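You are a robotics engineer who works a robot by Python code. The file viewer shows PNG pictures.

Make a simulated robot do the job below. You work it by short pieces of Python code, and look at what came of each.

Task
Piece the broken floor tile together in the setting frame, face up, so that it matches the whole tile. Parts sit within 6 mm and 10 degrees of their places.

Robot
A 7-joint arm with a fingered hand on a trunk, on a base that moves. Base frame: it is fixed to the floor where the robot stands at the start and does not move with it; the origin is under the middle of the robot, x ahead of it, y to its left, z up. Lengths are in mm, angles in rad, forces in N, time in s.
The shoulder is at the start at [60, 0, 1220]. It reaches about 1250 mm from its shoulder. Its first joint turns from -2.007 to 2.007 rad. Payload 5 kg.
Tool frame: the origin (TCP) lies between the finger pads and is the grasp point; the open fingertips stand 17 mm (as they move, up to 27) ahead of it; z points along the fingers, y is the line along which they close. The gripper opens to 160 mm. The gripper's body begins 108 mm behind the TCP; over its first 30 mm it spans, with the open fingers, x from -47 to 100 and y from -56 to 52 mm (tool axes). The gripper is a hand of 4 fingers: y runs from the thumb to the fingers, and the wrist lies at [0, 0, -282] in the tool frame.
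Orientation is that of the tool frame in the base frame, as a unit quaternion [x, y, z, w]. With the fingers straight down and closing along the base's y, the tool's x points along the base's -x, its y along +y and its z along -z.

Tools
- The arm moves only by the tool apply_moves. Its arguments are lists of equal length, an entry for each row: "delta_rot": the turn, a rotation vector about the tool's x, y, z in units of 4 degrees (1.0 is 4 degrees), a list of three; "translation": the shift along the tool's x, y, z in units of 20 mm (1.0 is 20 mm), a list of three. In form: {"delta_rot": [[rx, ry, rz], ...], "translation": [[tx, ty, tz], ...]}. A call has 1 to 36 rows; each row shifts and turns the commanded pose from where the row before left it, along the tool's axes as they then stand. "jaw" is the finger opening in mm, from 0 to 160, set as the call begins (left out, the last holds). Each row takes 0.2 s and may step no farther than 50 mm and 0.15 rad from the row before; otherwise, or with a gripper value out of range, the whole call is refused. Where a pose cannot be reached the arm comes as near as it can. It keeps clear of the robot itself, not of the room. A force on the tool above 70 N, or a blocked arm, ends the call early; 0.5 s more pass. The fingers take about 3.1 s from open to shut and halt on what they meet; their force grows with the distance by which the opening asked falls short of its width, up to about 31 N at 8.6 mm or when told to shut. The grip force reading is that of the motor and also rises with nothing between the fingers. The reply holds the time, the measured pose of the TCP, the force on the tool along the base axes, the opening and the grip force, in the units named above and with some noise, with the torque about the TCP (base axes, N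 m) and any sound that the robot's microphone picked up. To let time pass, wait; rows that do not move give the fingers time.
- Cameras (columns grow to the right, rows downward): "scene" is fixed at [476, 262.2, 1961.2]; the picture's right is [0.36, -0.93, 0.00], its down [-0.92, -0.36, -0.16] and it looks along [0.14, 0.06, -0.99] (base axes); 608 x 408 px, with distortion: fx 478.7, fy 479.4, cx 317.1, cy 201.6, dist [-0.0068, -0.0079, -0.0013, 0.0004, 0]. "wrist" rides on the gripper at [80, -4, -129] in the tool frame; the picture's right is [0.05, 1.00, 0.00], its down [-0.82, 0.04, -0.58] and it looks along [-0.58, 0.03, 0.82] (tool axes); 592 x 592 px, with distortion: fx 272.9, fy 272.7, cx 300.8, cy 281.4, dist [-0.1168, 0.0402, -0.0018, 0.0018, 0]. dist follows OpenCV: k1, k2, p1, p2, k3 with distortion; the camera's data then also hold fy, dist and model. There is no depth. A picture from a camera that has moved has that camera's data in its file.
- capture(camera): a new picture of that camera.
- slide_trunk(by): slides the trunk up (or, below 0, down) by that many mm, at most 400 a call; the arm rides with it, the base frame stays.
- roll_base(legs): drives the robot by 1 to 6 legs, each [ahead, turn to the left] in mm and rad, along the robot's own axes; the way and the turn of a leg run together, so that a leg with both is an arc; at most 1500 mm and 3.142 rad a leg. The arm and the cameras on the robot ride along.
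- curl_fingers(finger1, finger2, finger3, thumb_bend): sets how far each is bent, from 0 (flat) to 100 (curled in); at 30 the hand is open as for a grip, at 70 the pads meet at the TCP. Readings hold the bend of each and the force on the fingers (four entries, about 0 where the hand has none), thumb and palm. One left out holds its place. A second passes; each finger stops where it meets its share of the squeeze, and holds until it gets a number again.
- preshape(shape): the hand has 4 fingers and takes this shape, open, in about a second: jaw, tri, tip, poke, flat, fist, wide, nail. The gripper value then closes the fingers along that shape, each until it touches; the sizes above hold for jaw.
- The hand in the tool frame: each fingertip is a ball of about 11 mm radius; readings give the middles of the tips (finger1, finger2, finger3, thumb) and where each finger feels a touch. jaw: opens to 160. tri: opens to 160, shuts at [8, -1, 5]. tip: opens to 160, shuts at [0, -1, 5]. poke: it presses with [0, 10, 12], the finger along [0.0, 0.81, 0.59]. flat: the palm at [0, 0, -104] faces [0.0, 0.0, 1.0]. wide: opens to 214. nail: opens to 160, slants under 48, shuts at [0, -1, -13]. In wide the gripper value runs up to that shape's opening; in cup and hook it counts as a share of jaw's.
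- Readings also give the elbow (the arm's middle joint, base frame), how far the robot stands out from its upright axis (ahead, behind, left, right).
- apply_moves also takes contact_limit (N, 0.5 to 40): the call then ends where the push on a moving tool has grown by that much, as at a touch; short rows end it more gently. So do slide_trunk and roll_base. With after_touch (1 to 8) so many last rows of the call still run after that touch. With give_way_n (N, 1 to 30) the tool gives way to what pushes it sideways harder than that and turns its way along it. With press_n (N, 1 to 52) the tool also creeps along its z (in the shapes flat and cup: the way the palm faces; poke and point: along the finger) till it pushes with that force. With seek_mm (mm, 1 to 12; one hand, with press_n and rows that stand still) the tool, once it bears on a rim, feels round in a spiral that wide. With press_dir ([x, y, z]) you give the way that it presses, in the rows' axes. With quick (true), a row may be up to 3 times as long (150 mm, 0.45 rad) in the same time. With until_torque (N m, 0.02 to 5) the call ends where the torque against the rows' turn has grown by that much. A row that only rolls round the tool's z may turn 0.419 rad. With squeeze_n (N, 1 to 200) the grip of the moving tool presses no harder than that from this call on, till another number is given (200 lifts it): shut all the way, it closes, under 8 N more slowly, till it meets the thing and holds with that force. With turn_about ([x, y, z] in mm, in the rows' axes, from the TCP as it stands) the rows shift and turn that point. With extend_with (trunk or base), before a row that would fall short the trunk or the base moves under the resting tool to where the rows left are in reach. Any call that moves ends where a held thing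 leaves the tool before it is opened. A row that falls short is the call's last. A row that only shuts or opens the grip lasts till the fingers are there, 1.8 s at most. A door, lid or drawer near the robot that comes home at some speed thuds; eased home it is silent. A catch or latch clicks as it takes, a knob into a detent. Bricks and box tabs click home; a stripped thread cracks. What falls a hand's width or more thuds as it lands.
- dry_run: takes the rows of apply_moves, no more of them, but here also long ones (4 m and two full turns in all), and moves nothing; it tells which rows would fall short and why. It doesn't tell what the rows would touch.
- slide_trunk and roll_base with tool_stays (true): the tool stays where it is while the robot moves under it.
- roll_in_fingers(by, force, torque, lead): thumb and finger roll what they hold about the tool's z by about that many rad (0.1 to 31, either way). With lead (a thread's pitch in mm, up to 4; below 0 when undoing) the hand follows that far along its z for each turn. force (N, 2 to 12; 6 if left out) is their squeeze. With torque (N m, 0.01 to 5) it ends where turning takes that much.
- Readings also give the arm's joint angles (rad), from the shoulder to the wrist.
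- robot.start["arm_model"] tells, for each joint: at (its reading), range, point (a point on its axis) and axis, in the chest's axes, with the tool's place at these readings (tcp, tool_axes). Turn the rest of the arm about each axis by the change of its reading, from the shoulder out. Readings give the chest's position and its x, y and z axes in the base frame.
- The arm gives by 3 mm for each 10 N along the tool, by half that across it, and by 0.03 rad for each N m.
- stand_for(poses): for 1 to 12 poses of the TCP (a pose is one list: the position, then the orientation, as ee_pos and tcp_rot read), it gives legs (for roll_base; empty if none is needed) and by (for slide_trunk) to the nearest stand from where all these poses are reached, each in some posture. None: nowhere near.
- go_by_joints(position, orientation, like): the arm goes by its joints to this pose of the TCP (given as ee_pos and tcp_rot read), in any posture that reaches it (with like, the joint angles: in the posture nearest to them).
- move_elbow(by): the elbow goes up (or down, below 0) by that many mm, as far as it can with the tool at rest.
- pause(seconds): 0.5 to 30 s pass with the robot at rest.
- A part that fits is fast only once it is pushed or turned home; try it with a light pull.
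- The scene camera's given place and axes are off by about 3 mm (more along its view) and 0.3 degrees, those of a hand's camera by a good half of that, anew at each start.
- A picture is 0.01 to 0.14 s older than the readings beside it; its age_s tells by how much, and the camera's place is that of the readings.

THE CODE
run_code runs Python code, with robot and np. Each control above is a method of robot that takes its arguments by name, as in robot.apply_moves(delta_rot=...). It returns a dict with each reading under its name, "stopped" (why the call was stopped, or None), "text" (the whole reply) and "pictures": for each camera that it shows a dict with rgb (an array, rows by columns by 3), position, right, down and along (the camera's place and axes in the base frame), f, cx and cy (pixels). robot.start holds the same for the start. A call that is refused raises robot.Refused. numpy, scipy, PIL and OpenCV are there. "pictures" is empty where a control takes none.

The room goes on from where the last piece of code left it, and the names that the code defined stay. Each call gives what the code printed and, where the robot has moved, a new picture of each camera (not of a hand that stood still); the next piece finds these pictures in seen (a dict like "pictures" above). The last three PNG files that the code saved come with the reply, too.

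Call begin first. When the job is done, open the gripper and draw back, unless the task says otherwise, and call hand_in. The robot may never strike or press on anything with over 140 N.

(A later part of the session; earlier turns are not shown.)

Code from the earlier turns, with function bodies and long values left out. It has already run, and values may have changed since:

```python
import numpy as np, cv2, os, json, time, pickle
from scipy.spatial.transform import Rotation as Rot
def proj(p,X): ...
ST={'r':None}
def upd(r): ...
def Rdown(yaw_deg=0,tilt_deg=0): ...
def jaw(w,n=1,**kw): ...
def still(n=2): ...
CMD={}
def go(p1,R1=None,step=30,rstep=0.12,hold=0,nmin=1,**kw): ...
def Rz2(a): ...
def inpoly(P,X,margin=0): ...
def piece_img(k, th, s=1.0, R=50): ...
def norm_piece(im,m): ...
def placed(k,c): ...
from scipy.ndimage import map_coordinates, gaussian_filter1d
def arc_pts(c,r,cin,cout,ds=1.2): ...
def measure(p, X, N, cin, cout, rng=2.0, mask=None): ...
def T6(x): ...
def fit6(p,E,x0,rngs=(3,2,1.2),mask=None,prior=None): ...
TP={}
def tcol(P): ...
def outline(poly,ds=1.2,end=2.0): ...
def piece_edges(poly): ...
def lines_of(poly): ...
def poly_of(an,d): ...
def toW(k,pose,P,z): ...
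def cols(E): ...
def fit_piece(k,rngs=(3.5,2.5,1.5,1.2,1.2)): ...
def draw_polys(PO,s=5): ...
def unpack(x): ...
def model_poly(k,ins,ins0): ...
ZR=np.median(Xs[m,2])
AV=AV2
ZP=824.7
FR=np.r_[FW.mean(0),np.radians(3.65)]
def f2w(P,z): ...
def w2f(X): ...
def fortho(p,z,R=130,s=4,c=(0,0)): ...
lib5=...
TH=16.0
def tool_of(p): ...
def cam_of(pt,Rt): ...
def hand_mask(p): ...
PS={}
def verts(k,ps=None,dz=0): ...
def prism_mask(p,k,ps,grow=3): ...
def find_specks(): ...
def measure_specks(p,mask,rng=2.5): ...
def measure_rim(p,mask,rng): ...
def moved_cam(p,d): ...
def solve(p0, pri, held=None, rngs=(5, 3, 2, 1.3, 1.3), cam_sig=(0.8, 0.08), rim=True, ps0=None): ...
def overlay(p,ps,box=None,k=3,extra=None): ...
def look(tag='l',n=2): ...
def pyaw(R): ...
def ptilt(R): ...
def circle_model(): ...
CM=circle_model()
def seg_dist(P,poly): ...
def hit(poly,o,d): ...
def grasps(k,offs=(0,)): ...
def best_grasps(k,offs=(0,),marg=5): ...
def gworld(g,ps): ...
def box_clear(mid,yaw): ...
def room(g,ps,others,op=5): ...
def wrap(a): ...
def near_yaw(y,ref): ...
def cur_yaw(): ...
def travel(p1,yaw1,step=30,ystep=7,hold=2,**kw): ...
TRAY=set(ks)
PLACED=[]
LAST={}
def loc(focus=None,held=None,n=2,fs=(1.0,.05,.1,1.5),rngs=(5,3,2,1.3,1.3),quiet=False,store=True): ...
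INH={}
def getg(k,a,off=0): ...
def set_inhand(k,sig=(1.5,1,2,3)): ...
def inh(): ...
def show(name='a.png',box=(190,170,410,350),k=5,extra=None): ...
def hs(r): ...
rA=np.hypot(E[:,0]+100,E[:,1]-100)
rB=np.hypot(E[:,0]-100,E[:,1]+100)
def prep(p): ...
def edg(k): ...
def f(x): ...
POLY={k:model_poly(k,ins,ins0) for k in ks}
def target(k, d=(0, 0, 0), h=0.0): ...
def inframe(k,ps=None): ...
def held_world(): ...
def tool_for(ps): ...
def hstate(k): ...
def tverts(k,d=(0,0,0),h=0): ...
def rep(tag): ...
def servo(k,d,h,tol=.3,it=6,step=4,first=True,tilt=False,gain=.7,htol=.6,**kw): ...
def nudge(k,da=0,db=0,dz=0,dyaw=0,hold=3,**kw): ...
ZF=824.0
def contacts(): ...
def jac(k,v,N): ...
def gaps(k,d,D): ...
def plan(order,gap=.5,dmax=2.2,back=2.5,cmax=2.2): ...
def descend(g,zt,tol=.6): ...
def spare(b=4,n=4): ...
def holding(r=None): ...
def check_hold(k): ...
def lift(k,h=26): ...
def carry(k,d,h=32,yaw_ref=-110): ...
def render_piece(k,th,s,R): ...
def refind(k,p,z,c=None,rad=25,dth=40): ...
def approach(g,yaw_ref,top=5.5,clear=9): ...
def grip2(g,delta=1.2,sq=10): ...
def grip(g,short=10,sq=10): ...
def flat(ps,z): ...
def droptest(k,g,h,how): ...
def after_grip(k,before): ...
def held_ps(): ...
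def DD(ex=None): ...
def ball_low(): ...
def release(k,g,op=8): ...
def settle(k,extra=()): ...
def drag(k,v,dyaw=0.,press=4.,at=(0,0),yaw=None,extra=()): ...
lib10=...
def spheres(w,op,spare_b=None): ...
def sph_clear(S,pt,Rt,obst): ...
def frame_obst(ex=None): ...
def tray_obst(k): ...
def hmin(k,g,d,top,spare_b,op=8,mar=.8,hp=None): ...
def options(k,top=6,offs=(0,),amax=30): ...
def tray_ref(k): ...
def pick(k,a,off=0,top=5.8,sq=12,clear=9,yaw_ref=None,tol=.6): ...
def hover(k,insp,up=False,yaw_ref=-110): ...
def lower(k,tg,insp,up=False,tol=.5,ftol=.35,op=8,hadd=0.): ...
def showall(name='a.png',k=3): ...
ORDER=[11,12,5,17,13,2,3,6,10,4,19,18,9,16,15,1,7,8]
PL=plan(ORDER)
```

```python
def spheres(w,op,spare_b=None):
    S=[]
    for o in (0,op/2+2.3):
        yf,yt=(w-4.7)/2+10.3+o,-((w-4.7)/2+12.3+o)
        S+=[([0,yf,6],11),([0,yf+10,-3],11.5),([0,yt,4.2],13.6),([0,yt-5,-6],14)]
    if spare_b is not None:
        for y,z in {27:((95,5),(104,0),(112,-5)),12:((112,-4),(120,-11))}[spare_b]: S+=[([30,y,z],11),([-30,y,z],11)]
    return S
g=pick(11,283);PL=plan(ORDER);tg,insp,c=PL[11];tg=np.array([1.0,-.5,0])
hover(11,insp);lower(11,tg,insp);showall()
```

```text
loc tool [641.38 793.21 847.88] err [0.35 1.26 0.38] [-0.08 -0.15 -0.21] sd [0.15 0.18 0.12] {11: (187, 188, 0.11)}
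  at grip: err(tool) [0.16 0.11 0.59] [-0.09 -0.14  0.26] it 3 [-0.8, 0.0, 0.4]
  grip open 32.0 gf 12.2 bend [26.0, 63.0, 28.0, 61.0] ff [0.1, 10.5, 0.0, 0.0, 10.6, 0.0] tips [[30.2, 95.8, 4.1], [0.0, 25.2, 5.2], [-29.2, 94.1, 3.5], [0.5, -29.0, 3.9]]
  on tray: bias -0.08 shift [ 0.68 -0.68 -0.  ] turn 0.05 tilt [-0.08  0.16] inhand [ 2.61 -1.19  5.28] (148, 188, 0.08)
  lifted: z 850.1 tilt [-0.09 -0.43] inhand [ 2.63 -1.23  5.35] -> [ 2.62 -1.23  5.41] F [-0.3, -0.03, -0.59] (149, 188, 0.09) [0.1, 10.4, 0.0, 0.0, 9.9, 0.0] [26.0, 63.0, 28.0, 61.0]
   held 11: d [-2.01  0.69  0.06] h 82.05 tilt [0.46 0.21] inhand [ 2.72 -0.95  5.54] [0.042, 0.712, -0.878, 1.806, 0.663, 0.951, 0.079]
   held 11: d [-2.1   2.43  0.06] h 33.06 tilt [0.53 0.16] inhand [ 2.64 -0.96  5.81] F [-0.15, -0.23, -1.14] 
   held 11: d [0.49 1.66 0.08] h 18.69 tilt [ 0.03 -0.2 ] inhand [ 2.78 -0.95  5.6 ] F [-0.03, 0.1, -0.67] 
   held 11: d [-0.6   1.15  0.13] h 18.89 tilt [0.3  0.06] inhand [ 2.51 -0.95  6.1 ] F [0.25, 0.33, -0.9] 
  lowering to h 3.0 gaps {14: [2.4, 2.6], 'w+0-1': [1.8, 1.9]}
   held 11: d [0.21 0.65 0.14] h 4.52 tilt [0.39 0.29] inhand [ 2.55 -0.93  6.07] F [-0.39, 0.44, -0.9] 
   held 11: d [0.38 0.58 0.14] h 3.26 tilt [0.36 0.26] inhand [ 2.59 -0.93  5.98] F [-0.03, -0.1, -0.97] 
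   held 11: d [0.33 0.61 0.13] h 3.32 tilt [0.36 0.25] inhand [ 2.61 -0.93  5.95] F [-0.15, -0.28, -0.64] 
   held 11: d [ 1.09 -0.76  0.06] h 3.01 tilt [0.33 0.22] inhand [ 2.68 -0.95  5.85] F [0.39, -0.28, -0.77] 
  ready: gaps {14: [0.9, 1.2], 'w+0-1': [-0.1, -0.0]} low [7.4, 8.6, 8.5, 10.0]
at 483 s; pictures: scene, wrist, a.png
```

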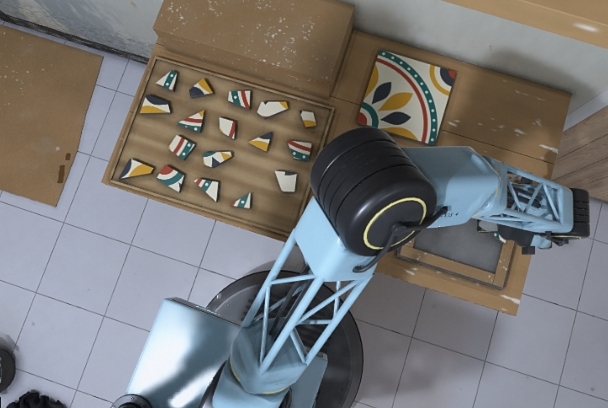

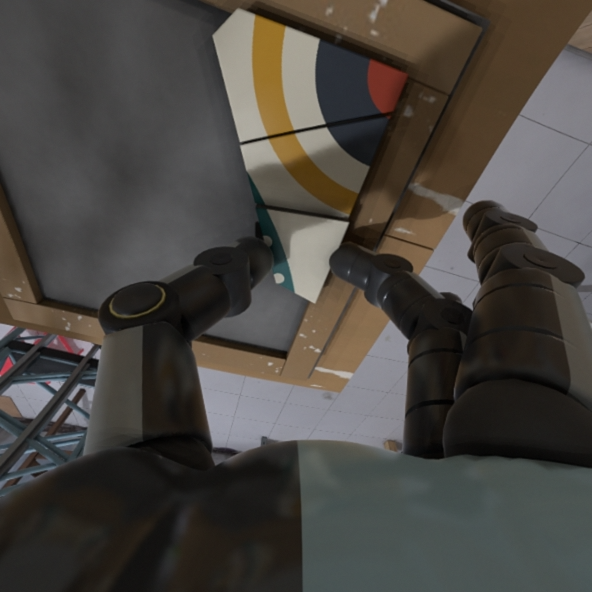

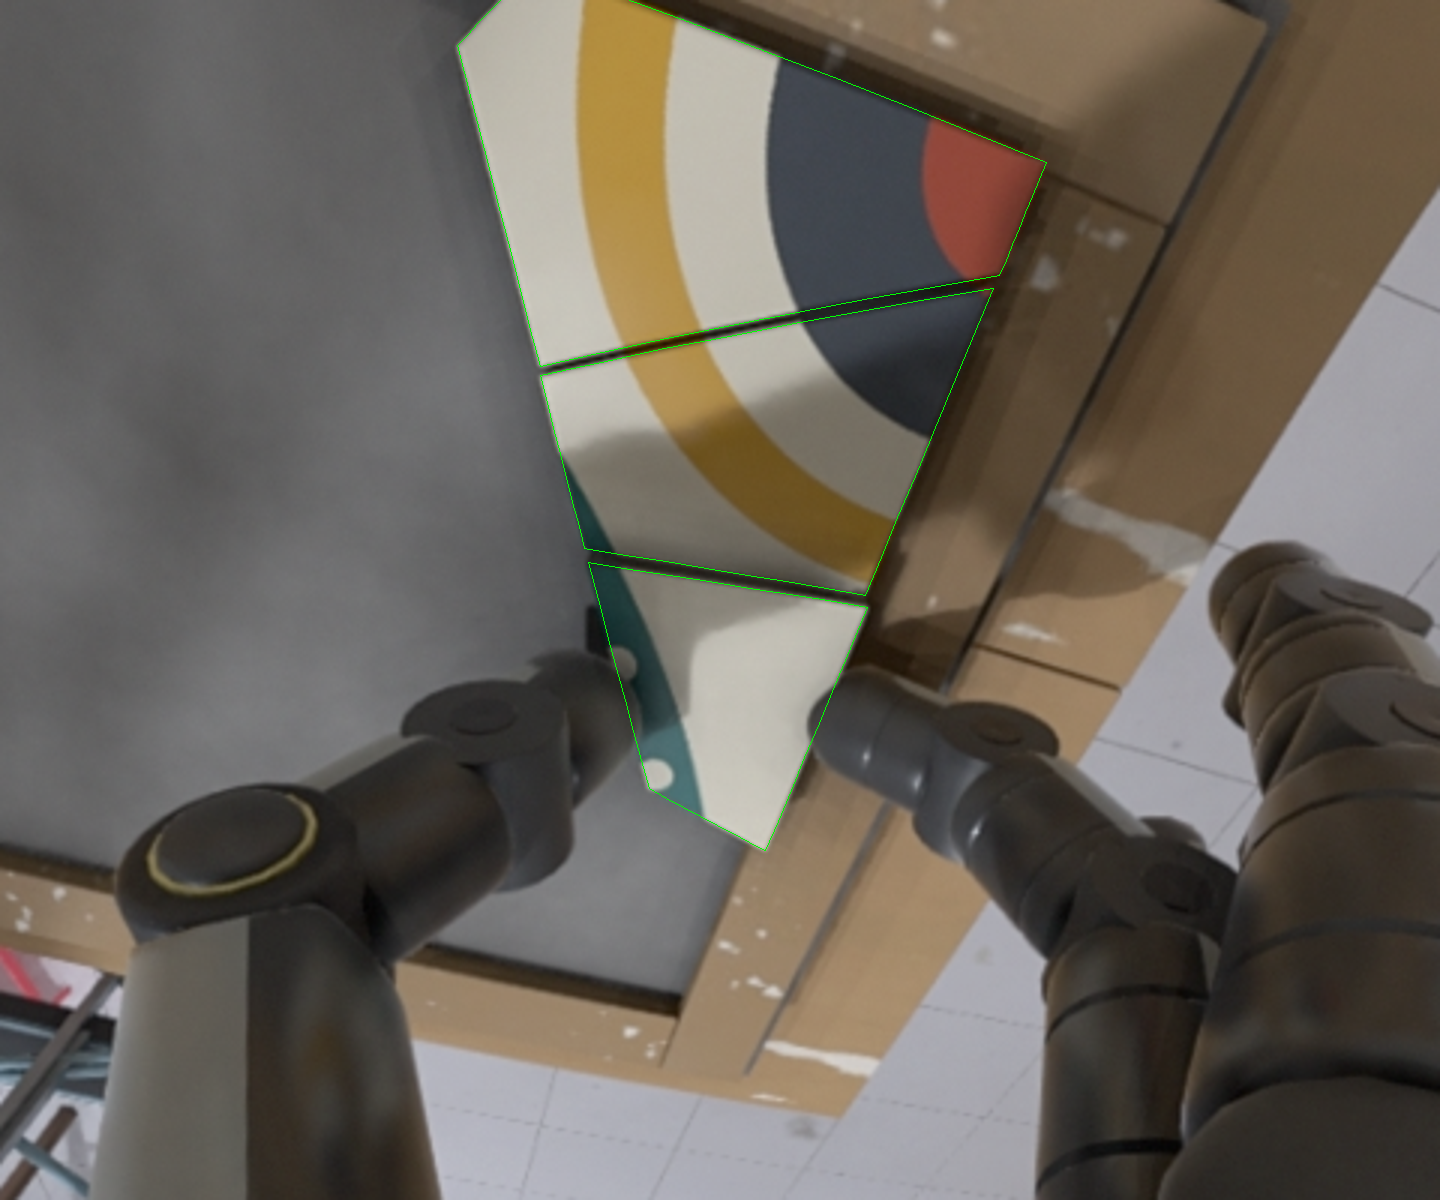

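```python
release(11,g);ORDER.remove(11)
for k in (12,5,17,13,6,10,19,18): options(k)
```

```text
NOT FLAT
  released 11 at [ 1.09 -0.76  0.06] h 3.0 -> [ 0.59 -0.24  0.03]  (free fit h -2.31 tilt [0.1 0.6]) (172, 188, 0.14) gaps {14: [1.4, 1.6], 'w+0-1': [0.5, 0.5]}
12 a272 off0 ang2 w51 m19 yaw168->-174 | room 6.1 spare -10.0 box 99 | h(spare down) 3.0 h(up) 3.0
12 a92 off0 ang2 w51 m19 yaw-12->6 | room 7.4 spare -3.2 box 99 | h(spare down) 3.8 h(up) 3.8
12 a3 off0 ang4 w43 m24 yaw-101->-83 | room -0.8 spare 2.0 box 99 | h(spare down) 11.0 h(up) 3.8
12 a183 off0 ang4 w43 m24 yaw79->97 | room 0.3 spare -10.0 box 99 | h(spare down) 3.0 h(up) 3.0
5 a97 off0 ang3 w30 m11 yaw39->11 | room 30.3 spare -4.7 box 38 | h(spare down) 2.0 h(up) 0.5
5 a277 off0 ang3 w30 m11 yaw-141->-169 | room 28.4 spare 99.0 box 5 | h(spare down) 2.0 h(up) 0.5
5 a349 off0 ang11 w38 m6 yaw-68->-97 | room 8.8 spare 45.5 box -37 | h(spare down) 11.0 h(up) 3.8
5 a169 off0 ang11 w38 m6 yaw111->83 | room 6.9 spare -10.0 box -18 | h(spare down) 3.0 h(up) 3.0
17 a90 off0 ang0 w41 m25 yaw-98->4 | room 0.4 spare -10.0 box 99 | h(spare down) 3.0 h(up) 3.0
17 a270 off0 ang0 w41 m25 yaw82->-176 | room 2.3 spare 62.6 box 99 | h(spare down) 3.8 h(up) 3.8
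17 a8 off0 ang8 w60 m15 yaw179->-79 | room -9.9 spare -9.3 box 99 | h(spare down) 3.8 h(up) 3.8
17 a188 off0 ang8 w60 m15 yaw-0->102 | room -6.0 spare -10.0 box 99 | h(spare down) 3.0 h(up) 3.0
13 a12 off0 ang12 w70 m6 yaw-145->-76 | room 14.7 spare -4.6 box 99 | h(spare down) 3.8 h(up) 3.8
13 a192 off0 ang12 w70 m6 yaw35->105 | room 14.3 spare -10.0 box 99 | h(spare down) 3.0 h(up) 3.0
13 a104 off0 ang14 w32 m14 yaw-52->18 | room 13.4 spare -10.0 box 99 | h(spare down) 2.0 h(up) 0.5
13 a284 off0 ang14 w32 m14 yaw127->-163 | room 11.8 spare -10.0 box 99 | h(spare down) 0.5 h(up) 0.5
6 a79 off0 ang11 w39 m27 yaw101->-8 | room 3.6 spare 15.1 box 63 | h(spare down) 3.0 h(up) 3.0
6 a259 off0 ang11 w39 m27 yaw-78->173 | room 1.8 spare -9.3 box 25 | h(spare down) 3.8 h(up) 3.8
6 a179 off0 ang16 w65 m9 yaw-159->92 | room 24.8 spare -10.0 box 82 | h(spare down) 2.0 h(up) 0.5
6 a359 off0 ang16 w65 m9 yaw22->-87 | room 22.3 spare 85.6 box 99 | h(spare down) 2.0 h(up) 0.5
10 a3 off0 ang3 w44 m12 yaw102->-83 | room 1.8 spare -10.0 box 63 | h(spare down) 3.0 h(up) 3.0
10 a183 off0 ang3 w44 m12 yaw-78->97 | room 3.7 spare -0.4 box 24 | h(spare down) 3.8 h(up) 3.8
10 a107 off0 ang17 w48 m14 yaw-153->21 | room 23.3 spare 49.1 box 95 | h(spare down) 3.0 h(up) 3.0
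10 a287 off0 ang17 w48 m14 yaw26->-160 | room 21.8 spare -10.0 box 99 | h(spare down) 10.5 h(up) 3.8
19 a104 off0 ang20 w24 m13 yaw-58->17 | room 41.4 spare -3.6 box 99 | h(spare down) 2.0 h(up) 0.5
19 a284 off0 ang20 w24 m13 yaw124->-161 | room 39.4 spare 99.0 box 99 | h(spare down) 11.0 h(up) 2.0
19 a152 off0 ang28 w28 m6 yaw-8->67 | room 25.0 spare -9.8 box 99 | h(spare down) 3.8 h(up) 3.8
19 a332 off0 ang28 w28 m6 yaw170->-115 | room 26.8 spare 35.2 box 99 | h(spare down) 3.0 h(up) 3.0
18 a68 off0 ang16 w30 m15 yaw-95->-19 | room 4.8 spare 2.4 box 99 | h(spare down) 3.5 h(up) 3.5
18 a248 off0 ang16 w30 m15 yaw86->162 | room 4.7 spare 47.5 box 99 | h(spare down) 11.0 h(up) 2.0
18 a23 off0 ang29 w36 m5 yaw-138->-62 | room 28.8 spare 4.4 box 99 | h(spare down) 3.0 h(up) 3.0
18 a203 off0 ang29 w37 m5 yaw41->117 | room 27.2 spare -4.3 box 99 | h(spare down) 11.0 h(up) 3.8
18 a333 off0 ang29 w59 m5 yaw170->-114 | room 6.2 spare -9.9 box 99 | h(spare down) 3.0 h(up) 3.0
18 a153 off0 ang29 w59 m5 yaw-9->67 | room 4.7 spare -10.0 box 99 | h(spare down) 3.8 h(up) 3.8
at 487 s; pictures: scene, wrist
```

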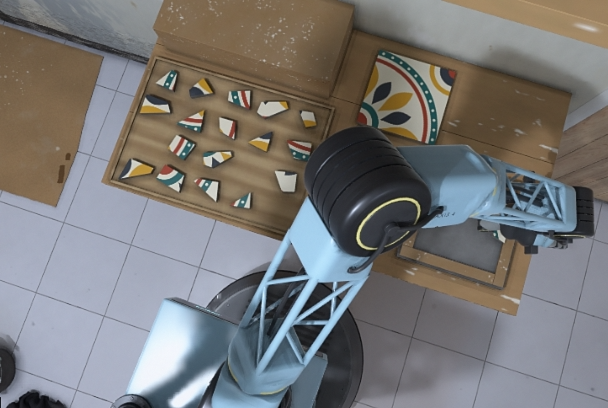

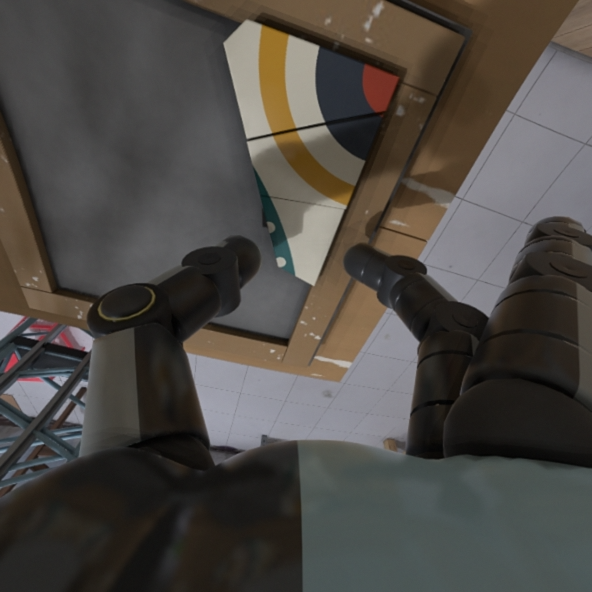

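```python
src=lib5[lib5.index('def solve'):lib5.index('def overlay')]
src=src.replace("            s=w>0;M.append((i,","""            if k!=held and len(ps)>1 and t[1]<250:
                X=R.apply(X0)+t;N=R.apply(N0);gp=np.full(len(X),9.);isout=np.isnan(cout[:,0])
                for j in K:
                    if j==k or j==held or np.linalg.norm(ps[j][0]-t)>95: continue
                    V=verts(j,ps[j])[:,:2];an,dd=lines_of(V);dist=(X[:,:2]@np.c_[np.cos(an),np.sin(an)].T-dd).max(1)
                    gp=np.minimum(gp,np.where(inpoly(V,X[:,:2]+N[:,:2]*3.5),np.maximum(dist,0),9))
                sc=((proj(p,X+N)-proj(p,X))*n).sum(1);gpx=gp*sc
                b=np.where(isout,-np.interp(gpx,[0,.9,1.8,2.7,3.5],[.85,.47,.18,.04,0]),0);w=w*np.where(isout,np.interp(gpx,[0,2.5],[.45,1]),1)
            s=w>0;M.append((i,""")
exec(src)
PS[11]=flat(PS[11],840)
loc(11,fs=(2,1.5,3,3),quiet=True,store=False);t,R=LAST['ps'][11];print(t[2]-840,ptilt(R),LAST['info'])
settle(11,[14,20]);show(box=(180,120,420,330),k=5)
```

```text
-2.2091510217843506 [0.11683505 0.46077226] {20: (215, 247, 0.19), 14: (206, 239, 0.13), 11: (173, 188, 0.13), 'spk': (23, 23, 0.04), 'rim': (83, 87, 0.12)}
   now 11: [2.23 0.29 0.13] (152, 188, 0.2) {14: [-0.3, 0.0], 'w+0-1': [0.9, 1.1]}
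   now 14: [ 0.76 -0.3  -0.19] (207, 239, 0.12) {11: [-0.3, 0.0], 'w+0-1': [0.5, 0.3], 20: [1.5, 1.2]}
   now 20: [ 0.9  -0.7   0.02] (214, 247, 0.19) {14: [1.5, 1.2], 'w+0-1': [0.0, 0.0], 'w+1+0': [-0.2, -0.2]}
at 487 s; pictures: a.png
```

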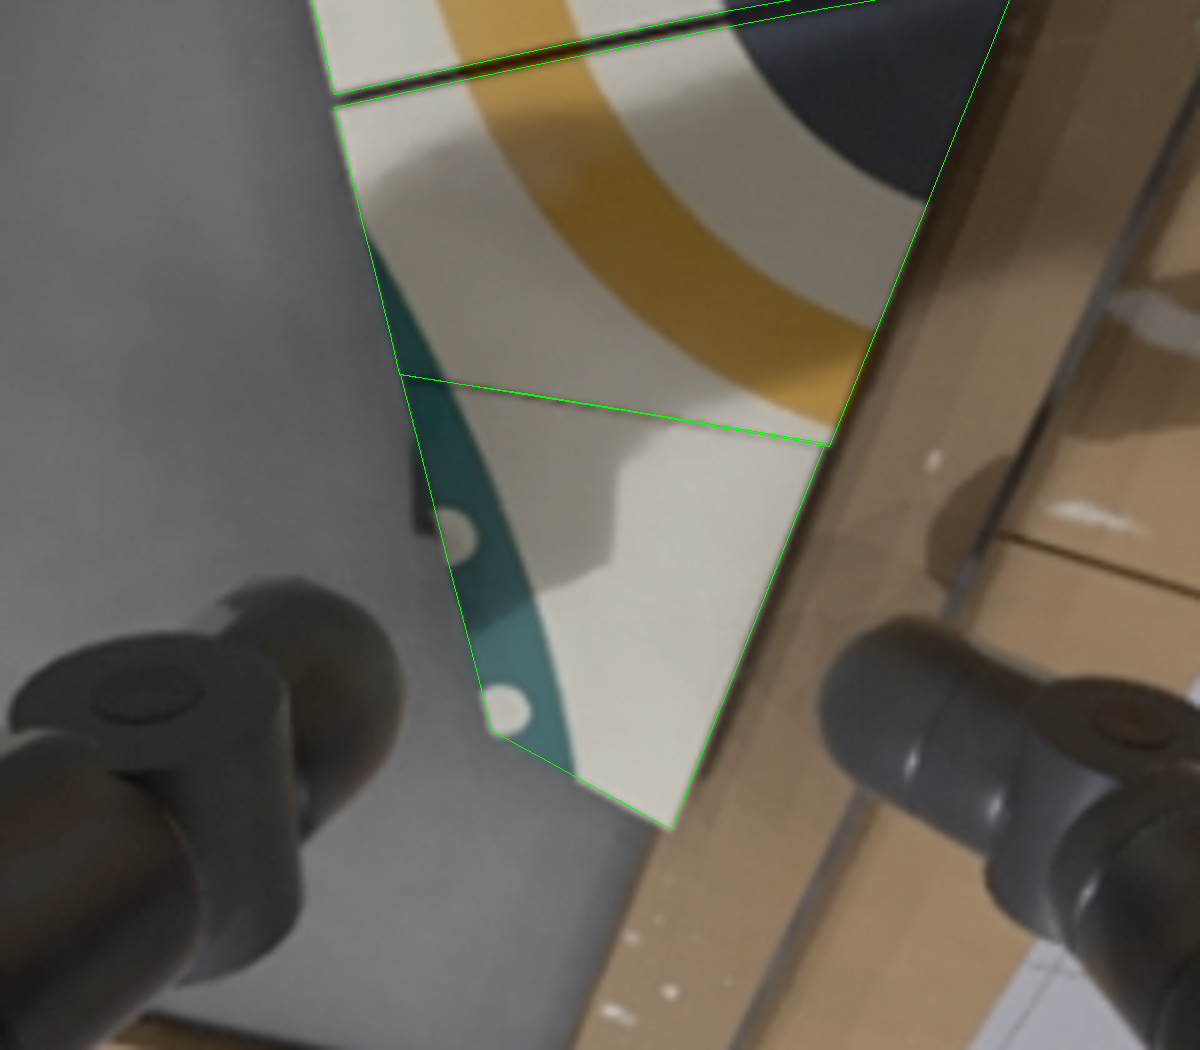

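```python
def release(k,g,op=8,extra=()):
    ps=held_world();d0=inframe(k,ps);r=jaw(float(g['w']+op),3);r=still(2)
    PS[k]=flat(ps,ZF+TH)
    if k not in PLACED: PLACED.append(k)
    if k in ORDER: ORDER.remove(k)
    go(CMD['p']+[0,0,16],step=5,hold=2)
    loc([k]+list(extra),fs=(2,.03,.05,3),rngs=(7,5,3,2,1.3,1.3),quiet=True);i=LAST['info'][k]
    loc(k,fs=(2,1.,3,3),rngs=(2,1.5,1.3,1.3),quiet=True,store=False);t,R=LAST['ps'][k];hz=t[2]-ZF-TH;tl=ptilt(R)
    print('  released %d at %s h %.1f -> %s %s (free fit h %.2f tilt %s) gaps %s'%(k,d0.round(2),ps[0][2]-ZF-TH,inframe(k).round(2),i,hz,tl.round(1),gaps(k,inframe(k),DD(k))))
    pickle.dump((PS,PLACED,TRAY),open('state.pkl','wb'))
ORDER=[17,6,19,10,18,4,12,5,3,7,13,9,2,1,15,16,8]
PL=plan(ORDER)
for k,v in PL.items(): print(k,v[0].round(1),v[1].round(1),round(v[2],2))
g=pick(17,270,clear=8);tg=np.array([-.6,.6,0]);insp=np.array([1.,-1,0])
hover(17,insp);lower(17,tg,insp);showall()
```

```text
17 [-0.6 -0.3 -0. ] [ 1.5 -1.5 -0. ] 2.2
6 [-1.8  0.6 -0. ] [ 0.  -1.1 -0. ] 1.81
19 [ 0.6  0.9 -0. ] [-1.5 -0.  -0. ] 2.2
10 [-0.5 -0.1 -0. ] [-3.  -1.1 -0. ] 1.82
18 [ 0.3  0.7 -0. ] [-0.8  0.9 -0. ] 1.55
4 [ 0.4  0.2 -0. ] [-2.1 -0.8 -0. ] 1.55
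12 [ 0.2 -0.6 -0. ] [ 1.5  1.5 -0. ] 2.2
5 [-0.5 -1.2 -0. ] [ 1.5  0.3 -0. ] 2.2
3 [-0.1 -0.2 -0. ] [ 0.8  1.5 -0. ] 2.2
7 [ 0.  -1.6 -0. ] [ 1.1  0.8 -0. ] 2.2
13 [-0.3  0.6 -0. ] [ 1.5 -1.1 -0. ] 2.2
9 [-0.3  0.6 -0. ] [-0.  -0.1 -0. ] 2.2
2 [-0.  0. -0.] [ 1.1 -0.5 -0. ] 1.86
1 [ 1.5 -0.6 -0. ] [-0.2  0.1 -0. ] 2.2
15 [-0.2 -0.4 -0. ] [ 0.3  0.1 -0. ] 1.66
16 [-0.1  0.  -0. ] [ 0.1 -0.3 -0. ] 1.55
8 [-0. -0. -0.] [ 0.5 -0.9 -0. ] 2.2
  loc tool [564.84 687.08 847.59] err [-0.84 -0.76  0.09] [0.06 0.19 0.04] sd [0.14 0.18 0.16] {17: (238, 260, 0.14)}
  at grip: err(tool) [-0.33  0.22  0.24] [ 0.2  -0.27  0.01] it 3 [-0.4, -1.4, 0.5]
  grip open 36.2 gf 11.8 bend [27.0, 62.0, 24.0, 61.0] ff [0.0, 10.4, 0.0, 0.1, 10.0, 0.0] tips [[29.7, 94.9, 4.2], [-0.3, 27.1, 5.7], [-29.6, 97.6, 3.5], [0.2, -31.0, 4.4]]
  on tray: bias 0.68 shift [1.11 0.18 0.  ] turn 0.03 tilt [ 1.86 -0.18] inhand [ 0.04 -0.71  5.48] (198, 260, 0.14)
  lifted: z 850.4 tilt [2.61 0.46] inhand [ 0.13 -0.72  5.38] -> [ 0.22 -0.52  5.1 ] F [0.2, -0.07, -0.59] (193, 260, 0.1) [0.1, 10.3, 0.0, 0.0, 9.5, 0.1] [27.0, 62.0, 25.0, 60.0]
   held 17: d [ 1.05 -2.35  0.11] h 87.15 tilt [-0.65  2.39] inhand [ 0.14 -0.15  5.61] [-0.272, 0.454, -0.946, 2.196, 0.552, 0.742, 0.485]
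   held 17: d [ 0.11 -1.5   0.16] h 33.56 tilt [-0.65  2.55] inhand [ 0.18 -0.14  5.58] F [0.03, -0.1, -1.33] 
   held 17: d [ 1.5  -1.09 -0.14] h 19.05 tilt [-0.13 -0.13] inhand [ 0.23 -0.17  5.51] F [0.09, 0.33, -0.71] 
  lowering to h 6.0 gaps {'w+0+1': [1.9, 1.8], 'w-1+0': [2.3, 2.2]}
   held 17: d [ 1.   -2.81 -0.34] h 6.77 tilt [ 0.03 -0.47] inhand [ 0.22 -0.21  5.58] F [-0.13, 0.03, -0.95] 
   held 17: d [-0.26  1.46  0.14] h 6.15 tilt [-0.04 -0.59] inhand [ 0.23 -0.21  5.57] F [0.01, -0.28, -0.66] 
   held 17: d [-0.2   1.44  0.17] h 6.13 tilt [-0.07 -0.57] inhand [ 0.24 -0.22  5.56] F [-0.18, -0.21, -0.55] 
   held 17: d [-0.79 -0.01  0.24] h 6.44 tilt [ 0.11 -0.49] inhand [ 0.22 -0.21  5.58] F [-0.2, 0.19, -0.68] 
   held 17: d [-0.56  0.03 -0.28] h 6.18 tilt [-0.03 -0.46] inhand [ 0.25 -0.23  5.53] F [0.08, -0.08, -0.86] 
   held 17: d [-0.83  1.13  0.17] h 6.47 tilt [-0.01 -0.39] inhand [ 0.24 -0.22  5.57] F [-0.01, -0.04, -1.12] 
  ready: gaps {'w+0+1': [-0.5, -0.3], 'w-1+0': [-0.2, -0.0]} low [11.8, 9.7, 8.7, 7.0]
at 537 s; pictures: scene, wrist, a.png
```

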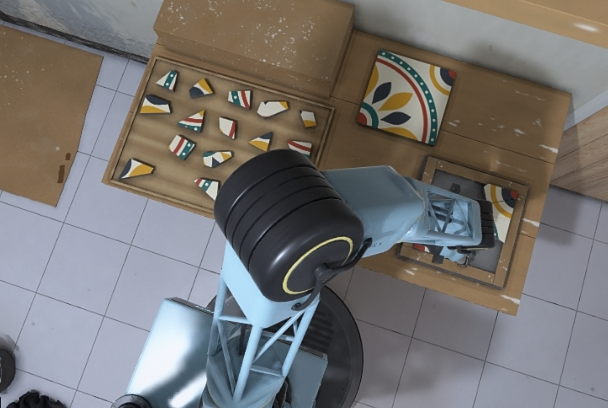

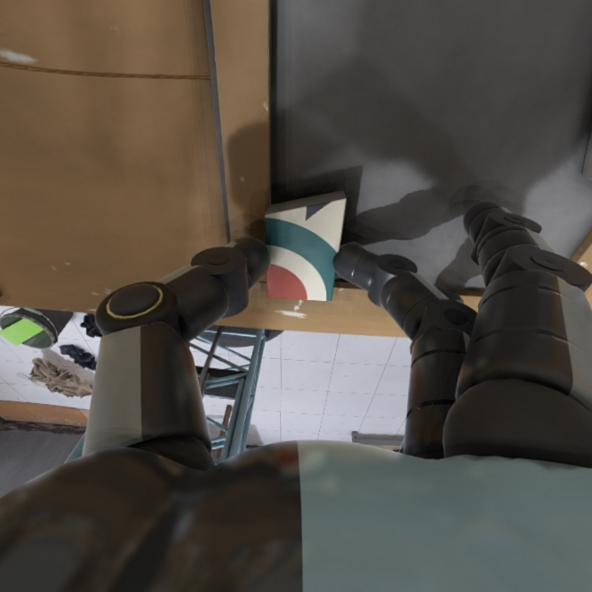

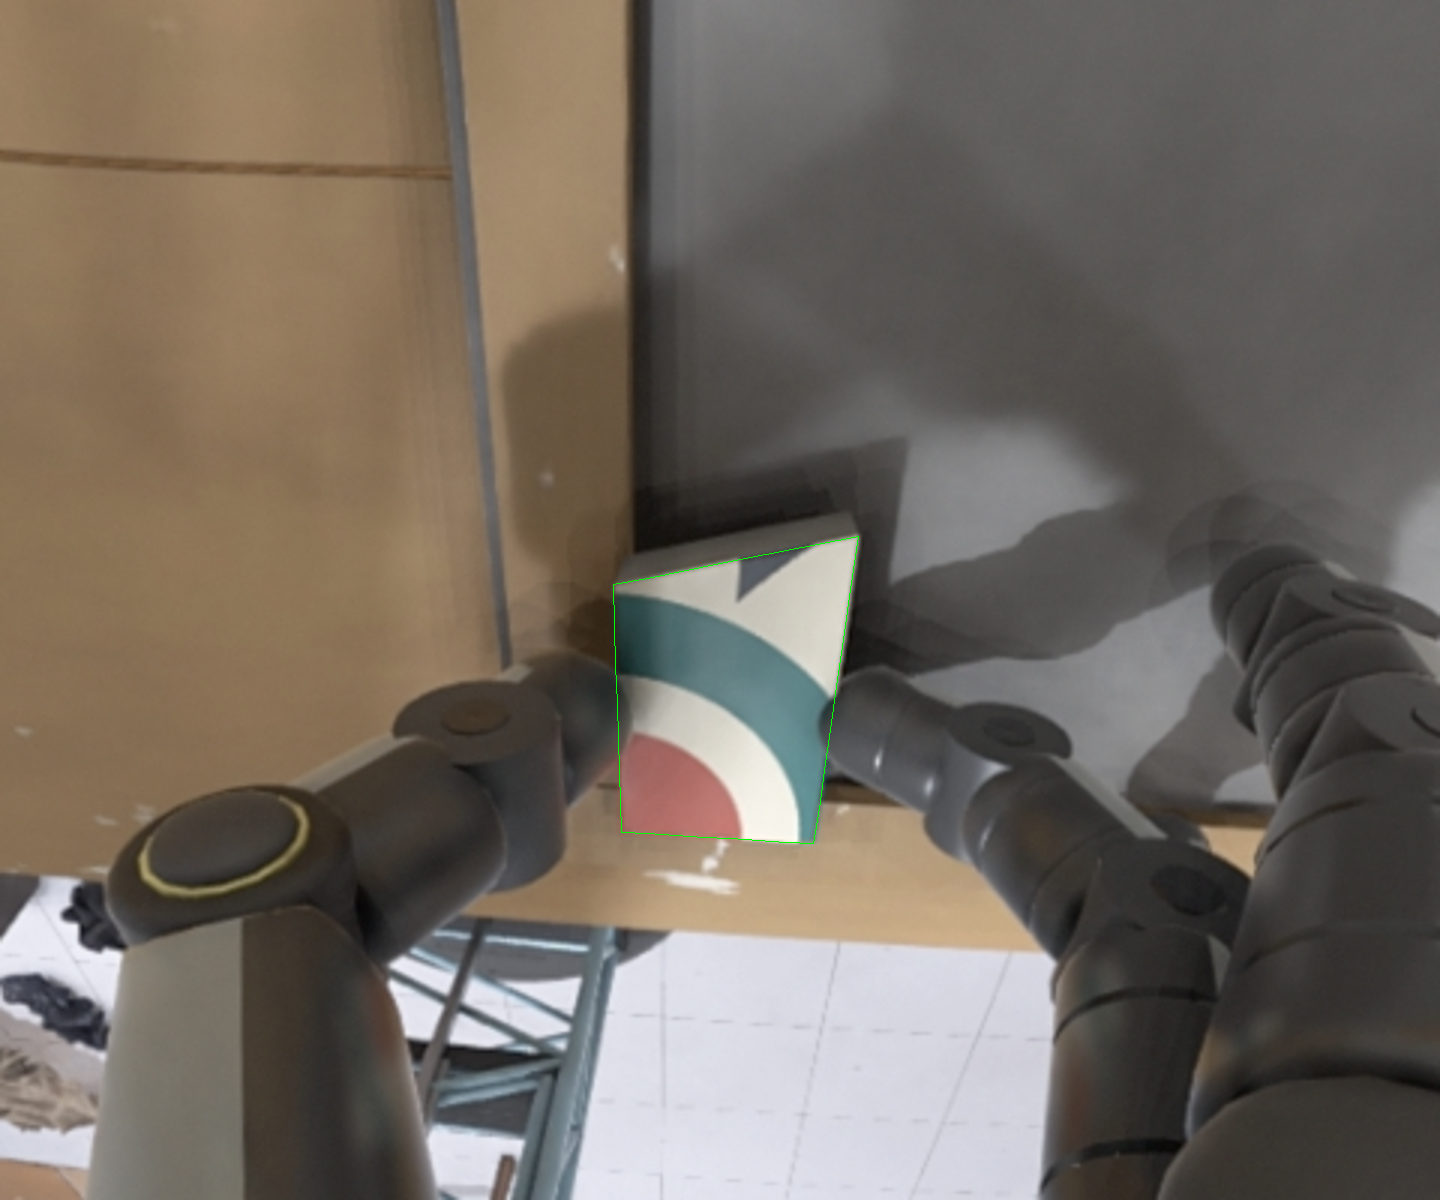

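```python
nudge(17,1.3,-1.8,0)
def resid(k):
    p=LAST['p'];X0,N0,cin,cout,b=edg(k);t,R=LAST['ps'][k];E=piece_edges(POLY[k])
    q,n,w=measure(p,R.apply(X0)+t,R.apply(N0),cin,cout,2.,hand_mask(p));off=((q-proj(p,R.apply(X0)+t))*n).sum(1)
    for key in sorted(set(map(tuple,E[:,4:6].astype(int).tolist()))):
        m=(E[:,4]==key[0])&(E[:,5]==key[1])&(w>0)
        if m.any(): print(key,m.sum(),off[m].mean().round(2),off[m].std().round(2),w[m].mean().round(2),end=' | ')
    print()
resid(17);print(np.degrees((CMD['R']*Rdown(cur_yaw()).inv()).as_rotvec()),ST['r']['fingertips']);show(box=(230,170,380,320),k=8)
```

```text
held 17: d [0.63 0.5  0.22] h 7.13 tilt [ 0.   -0.48] inhand [ 0.25 -0.24  5.55] Fab [0.2 0.3] Fz -0.82 10.4 9.4 
(0, -4) 8 0.04 0.12 1.0 | (0, -2) 20 -0.05 0.1 1.0 | (0, -1) 18 0.09 0.1 1.0 | (0, 1) 44 -0.04 0.09 1.0 | (1, -3) 8 -1.01 0.31 0.18 | (1, -1) 15 0.05 0.59 0.95 | (1, 0) 32 0.0 0.07 1.0 | (2, -4) 16 -0.03 0.41 0.39 | (2, -3) 4 -1.06 0.07 0.59 | (2, 0) 17 0.07 0.03 1.0 | (4, -2) 6 -1.43 0.06 0.41 | (4, 0) 9 -0.13 0.18 1.0 | 
[2.34818764 0.68603165 0.01090604] [[29.7, 94.9, 4.2], [0.5, 27.7, 6.2], [-29.9, 95.0, 6.4], [-0.6, -30.2, 3.6]]
at 538 s; pictures: scene, wrist, a.png
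```

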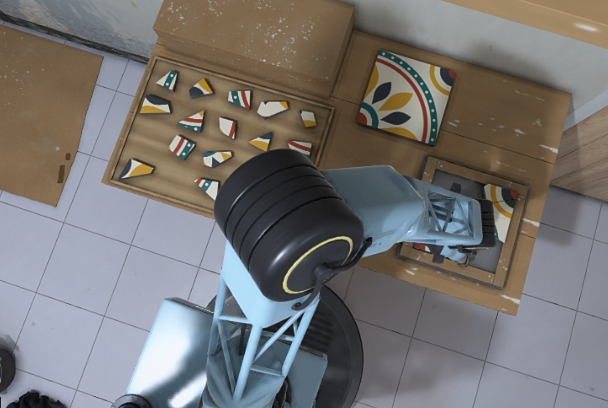

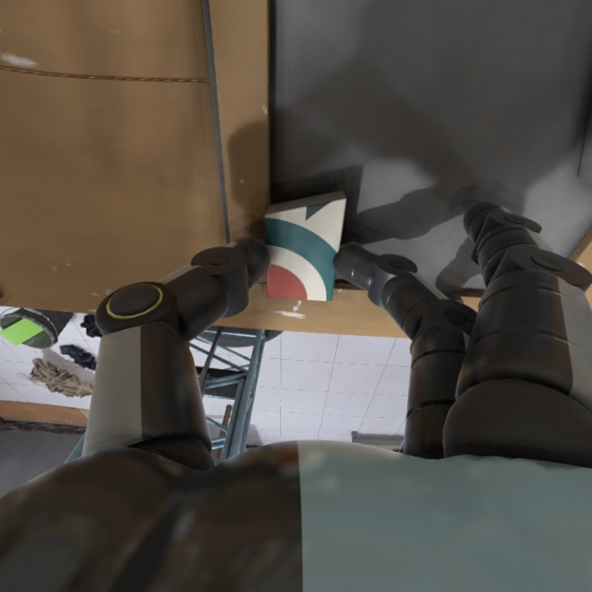

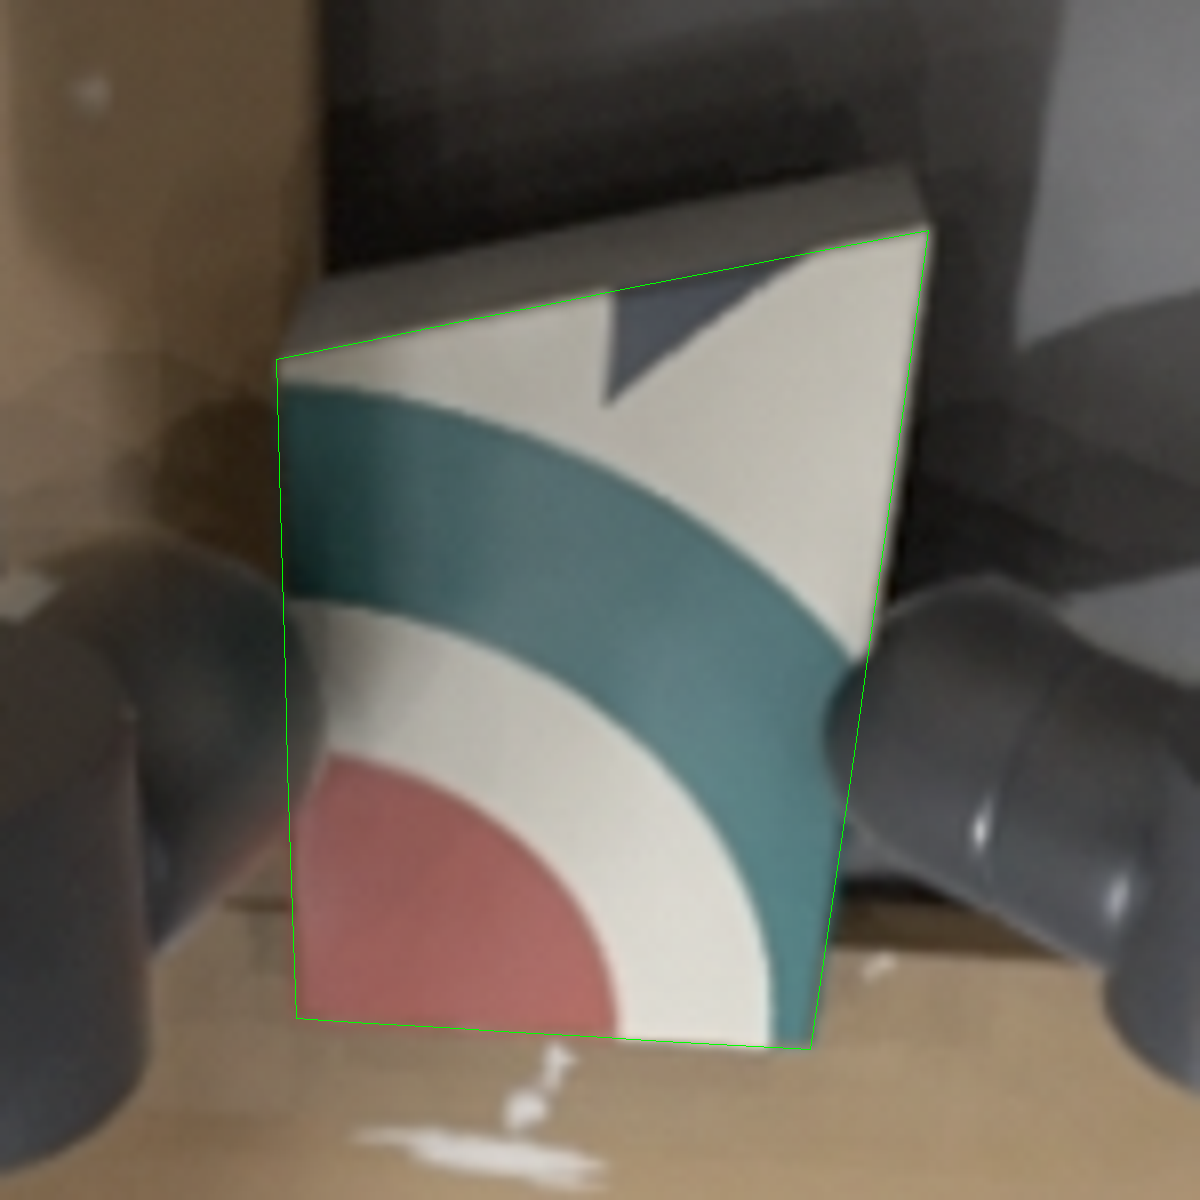

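```python
measure_old=measure;LW=np.array([.299,.587,.114],np.float32);GL=1.45
def measure(p,X,N,cin,cout,rng=2.0,mask=None):
    if p.get('gl')!=GL:
        p['Y']=(160*((p['rgb'].astype(np.float32)@LW)/160.)**GL).astype(np.float32);p['gl']=GL
    im=p['Y'];u=proj(p,X);T=np.cross(N,np.array([0,0,1.])); ut=proj(p,X+T*.3)-u; un=proj(p,X+N*.3)-u
    ut/=np.linalg.norm(ut,axis=1)[:,None]+1e-9; n=np.c_[ut[:,1],-ut[:,0]]; n*=np.sign((n*un).sum(1))[:,None]
    s=np.arange(-rng-2.5,rng+2.51,.25);Q=u[:,None,:]+s[None,:,None]*n[:,None,:]
    prof=sum(cv2.remap(im,(Q[...,0]+o*ut[:,None,0]).astype(np.float32),(Q[...,1]+o*ut[:,None,1]).astype(np.float32),cv2.INTER_CUBIC) for o in(-.6,0,.6))/3
    g=gaussian_filter1d(prof,2.0,axis=1,order=1)*4
    unk=np.isnan(cout[:,0]);yi=cin@LW;sg=np.sign(np.nan_to_num(cout)@LW-yi)
    sc=np.where((unk&(yi<120))[:,None],np.abs(g),g*sg[:,None])
    sc2=sc.copy();sc2[:,np.abs(s)>rng]=-1e9
    i=np.argmax(sc2,1);a=np.arange(len(i));y0,y1,y2=sc[a,i-1],sc[a,i],sc[a,i+1]
    ok=(y1>=y0)&(y1>=y2)&(y1>3)&(u.min(1)>6)&(u.max(1)<585)
    off=s[i]+.25*np.clip(.5*(y0-y2)/np.minimum(y0-2*y1+y2,-1e-6),-1,1)
    ui=np.clip(np.round(u+(off[:,None]-2.3)*n),0,591).astype(int);ins=p['rgb'][ui[:,1],ui[:,0]].astype(float)
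    ci=cin/np.linalg.norm(cin,axis=1)[:,None];ni=np.linalg.norm(ins,axis=1)+1e-6
    ok&=((ins*ci).sum(1)/ni>0.965)&(ni>0.3*np.linalg.norm(cin,axis=1))
    if mask is not None:
        ui=np.clip(u,0,591).astype(int);ok&=mask[ui[:,1],ui[:,0]]==0
    return u+off[:,None]*n,n,np.clip(y1/22,0,1)*ok
E=CM;X0=np.c_[E[:,:2],np.zeros(len(E))];N0=np.c_[E[:,2:4],np.zeros(len(E))];cin,cout=cols(E)
for GL in (1.,1.45,1.8):
    p=dict(AV[6]);x,rms,a,b=fit6(p,CM,TP[6]);R_,t_=T6(x)
    q,n,w=measure(p,X0@R_.T+t_,N0@R_.T,cin,cout,1.5);u=proj(p,X0@R_.T+t_);off=((q-u)*n).sum(1)
    print(GL,round(rms,3),a,[round(float(off[(abs(rA-r0)<1e-6)&(w>0)].mean()),2) for r0 in (26,38,54,166,176,184.1,200)],[round(float(off[(abs(rB-r0)<1e-6)&(w>0)].mean()),2) for r0 in (40,54,66)])
    loc(held=17,quiet=True);print(hstate(17),INH['ps'][0].round(2),LAST['info']);resid(17)
GL=1.45
```

```text
1.0 0.135 1527 [-0.06, 0.1, -0.1, 0.1, -0.1, 0.12, -0.09] [-0.13, 0.04, 0.06]
held 17: d [0.69 0.51 0.2 ] h 7.21 tilt [-0.25 -0.45] inhand [ 0.31 -0.24  5.43] [ 0.76 -0.27  4.65] {17: (161, 260, 0.11), 'spk': (3, 3, 0.06), 'rim': (17, 32, 0.59)}
(0, -4) 8 0.08 0.12 1.0 | (0, -2) 20 0.01 0.12 1.0 | (0, -1) 18 0.17 0.12 1.0 | (0, 1) 44 0.03 0.11 1.0 | (1, -3) 6 -1.36 0.3 0.21 | (1, -1) 15 0.06 0.56 0.83 | (1, 0) 32 -0.09 0.06 1.0 | (2, -4) 10 0.12 1.18 0.27 | (2, -3) 3 -1.29 0.06 0.42 | (2, 0) 16 -0.0 0.05 1.0 | (4, -2) 6 -0.55 0.9 0.43 | (4, 0) 9 -0.25 0.19 1.0 | 
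1.45 0.099 1527 [-0.01, -0.01, -0.02, 0.03, -0.01, 0.03, -0.0] [-0.02, 0.01, 0.1]
held 17: d [0.68 0.52 0.22] h 7.19 tilt [-0.18 -0.48] inhand [ 0.29 -0.26  5.49] [ 0.66 -0.28  4.86] {17: (163, 260, 0.09), 'spk': (3, 3, 0.07), 'rim': (19, 31, 0.56)}
(0, -4) 8 0.1 0.13 1.0 | (0, -2) 20 -0.08 0.1 1.0 | (0, -1) 18 0.06 0.09 1.0 | (0, 1) 44 -0.02 0.09 1.0 | (1, -3) 3 -1.2 0.13 0.15 | (1, -1) 15 0.08 0.63 0.87 | (1, 0) 32 0.01 0.06 1.0 | (2, -4) 10 0.62 0.97 0.29 | (2, -3) 4 -1.22 0.08 0.44 | (2, 0) 18 0.06 0.04 1.0 | (4, -2) 6 -0.86 0.87 0.34 | (4, 0) 9 -0.13 0.16 1.0 | 
1.8 0.112 1527 [0.03, -0.09, 0.03, -0.03, 0.05, -0.03, 0.06] [0.06, -0.02, 0.12]
held 17: d [0.63 0.52 0.2 ] h 7.08 tilt [ 0.03 -0.6 ] inhand [ 0.25 -0.26  5.58] [ 0.5  -0.27  5.15] {17: (160, 260, 0.1), 'spk': (3, 3, 0.08), 'rim': (15, 31, 0.63)}
(0, -4) 8 0.08 0.13 1.0 | (0, -2) 20 -0.11 0.09 1.0 | (0, -1) 18 0.03 0.09 1.0 | (0, 1) 44 -0.06 0.08 1.0 | (1, -1) 15 0.12 0.65 0.88 | (1, 0) 32 0.06 0.07 1.0 | (2, -4) 11 0.45 1.04 0.37 | (2, -3) 3 -1.23 0.06 0.44 | (2, 0) 17 0.13 0.04 1.0 | (4, -2) 6 -1.17 0.71 0.31 | (4, 0) 9 -0.07 0.16 1.0 |
at 538 s; pictures: none, as the robot has not moved
```

```python
r=spare();print(hs(r))
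servo(17,(.8,-.8,0),7.5,tol=.5,it=3)
r=servo(17,(.8,-.8,0),3,it=1,step=1.5,contact_limit=2.5);print(ball_low())
if not r['stopped']:
    d=inframe(17,held_world());nudge(17,(-.7-d[0])*.8,(.7-d[1])*.8,0)
    d=inframe(17,held_world());nudge(17,(-1.1-d[0])*.8,(1.1-d[1])*.8,0);print(ball_low())
```

```text
open 135.1 gf 10.1 bend [10.0, 62.0, 6.0, 61.0] ff [0.0, 10.4, 0.1, 0.0, 9.3, 0.1] tips [[30.8, 115.9, -9.3], [0.5, 27.7, 6.2], [-29.3, 119.1, -9.3], [-0.6, -30.2, 3.6]]
   held 17: d [ 0.13 -0.78  0.2 ] h 6.81 tilt [-0.1  -0.42] inhand [ 0.27 -0.26  5.52] F [0.26, 0.26, -0.57] 
   held 17: d [ 0.51 -1.81  0.22] h 7.31 tilt [ 0.03 -0.52] inhand [ 0.26 -0.25  5.54] F [-0.13, -0.22, -0.78] 
   held 17: d [ 0.16 -0.73 -0.37] h 6.91 tilt [ 0.1  -0.53] inhand [ 0.24 -0.24  5.56] F [-0.01, -0.1, -0.85] 
   held 17: d [ 1.89 -1.08  0.09] h 2.00 tilt [ 0.13 -0.59] inhand [ 0.26 -0.26  5.58] F [-0.06, 0.31, -0.63] 
[7.3, 5.2, 16.8, 15.9]
   held 17: d [-0.63  0.58  0.16] h 2.03 tilt [ 0.   -0.59] inhand [ 0.28 -0.27  5.54] Fab [-0.2 -0.1] Fz -0.93 10.2 9.4 
   held 17: d [-0.59  1.08 -0.03] h 2.88 tilt [-0.32  0.24] inhand [ 0.45 -0.23  5.53] Fab [ 0.1 -0.6] Fz -1.19 10.7 8.3 
[8.3, 6.1, 17.8, 16.9]
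at 548 s; pictures: scene, wrist
```

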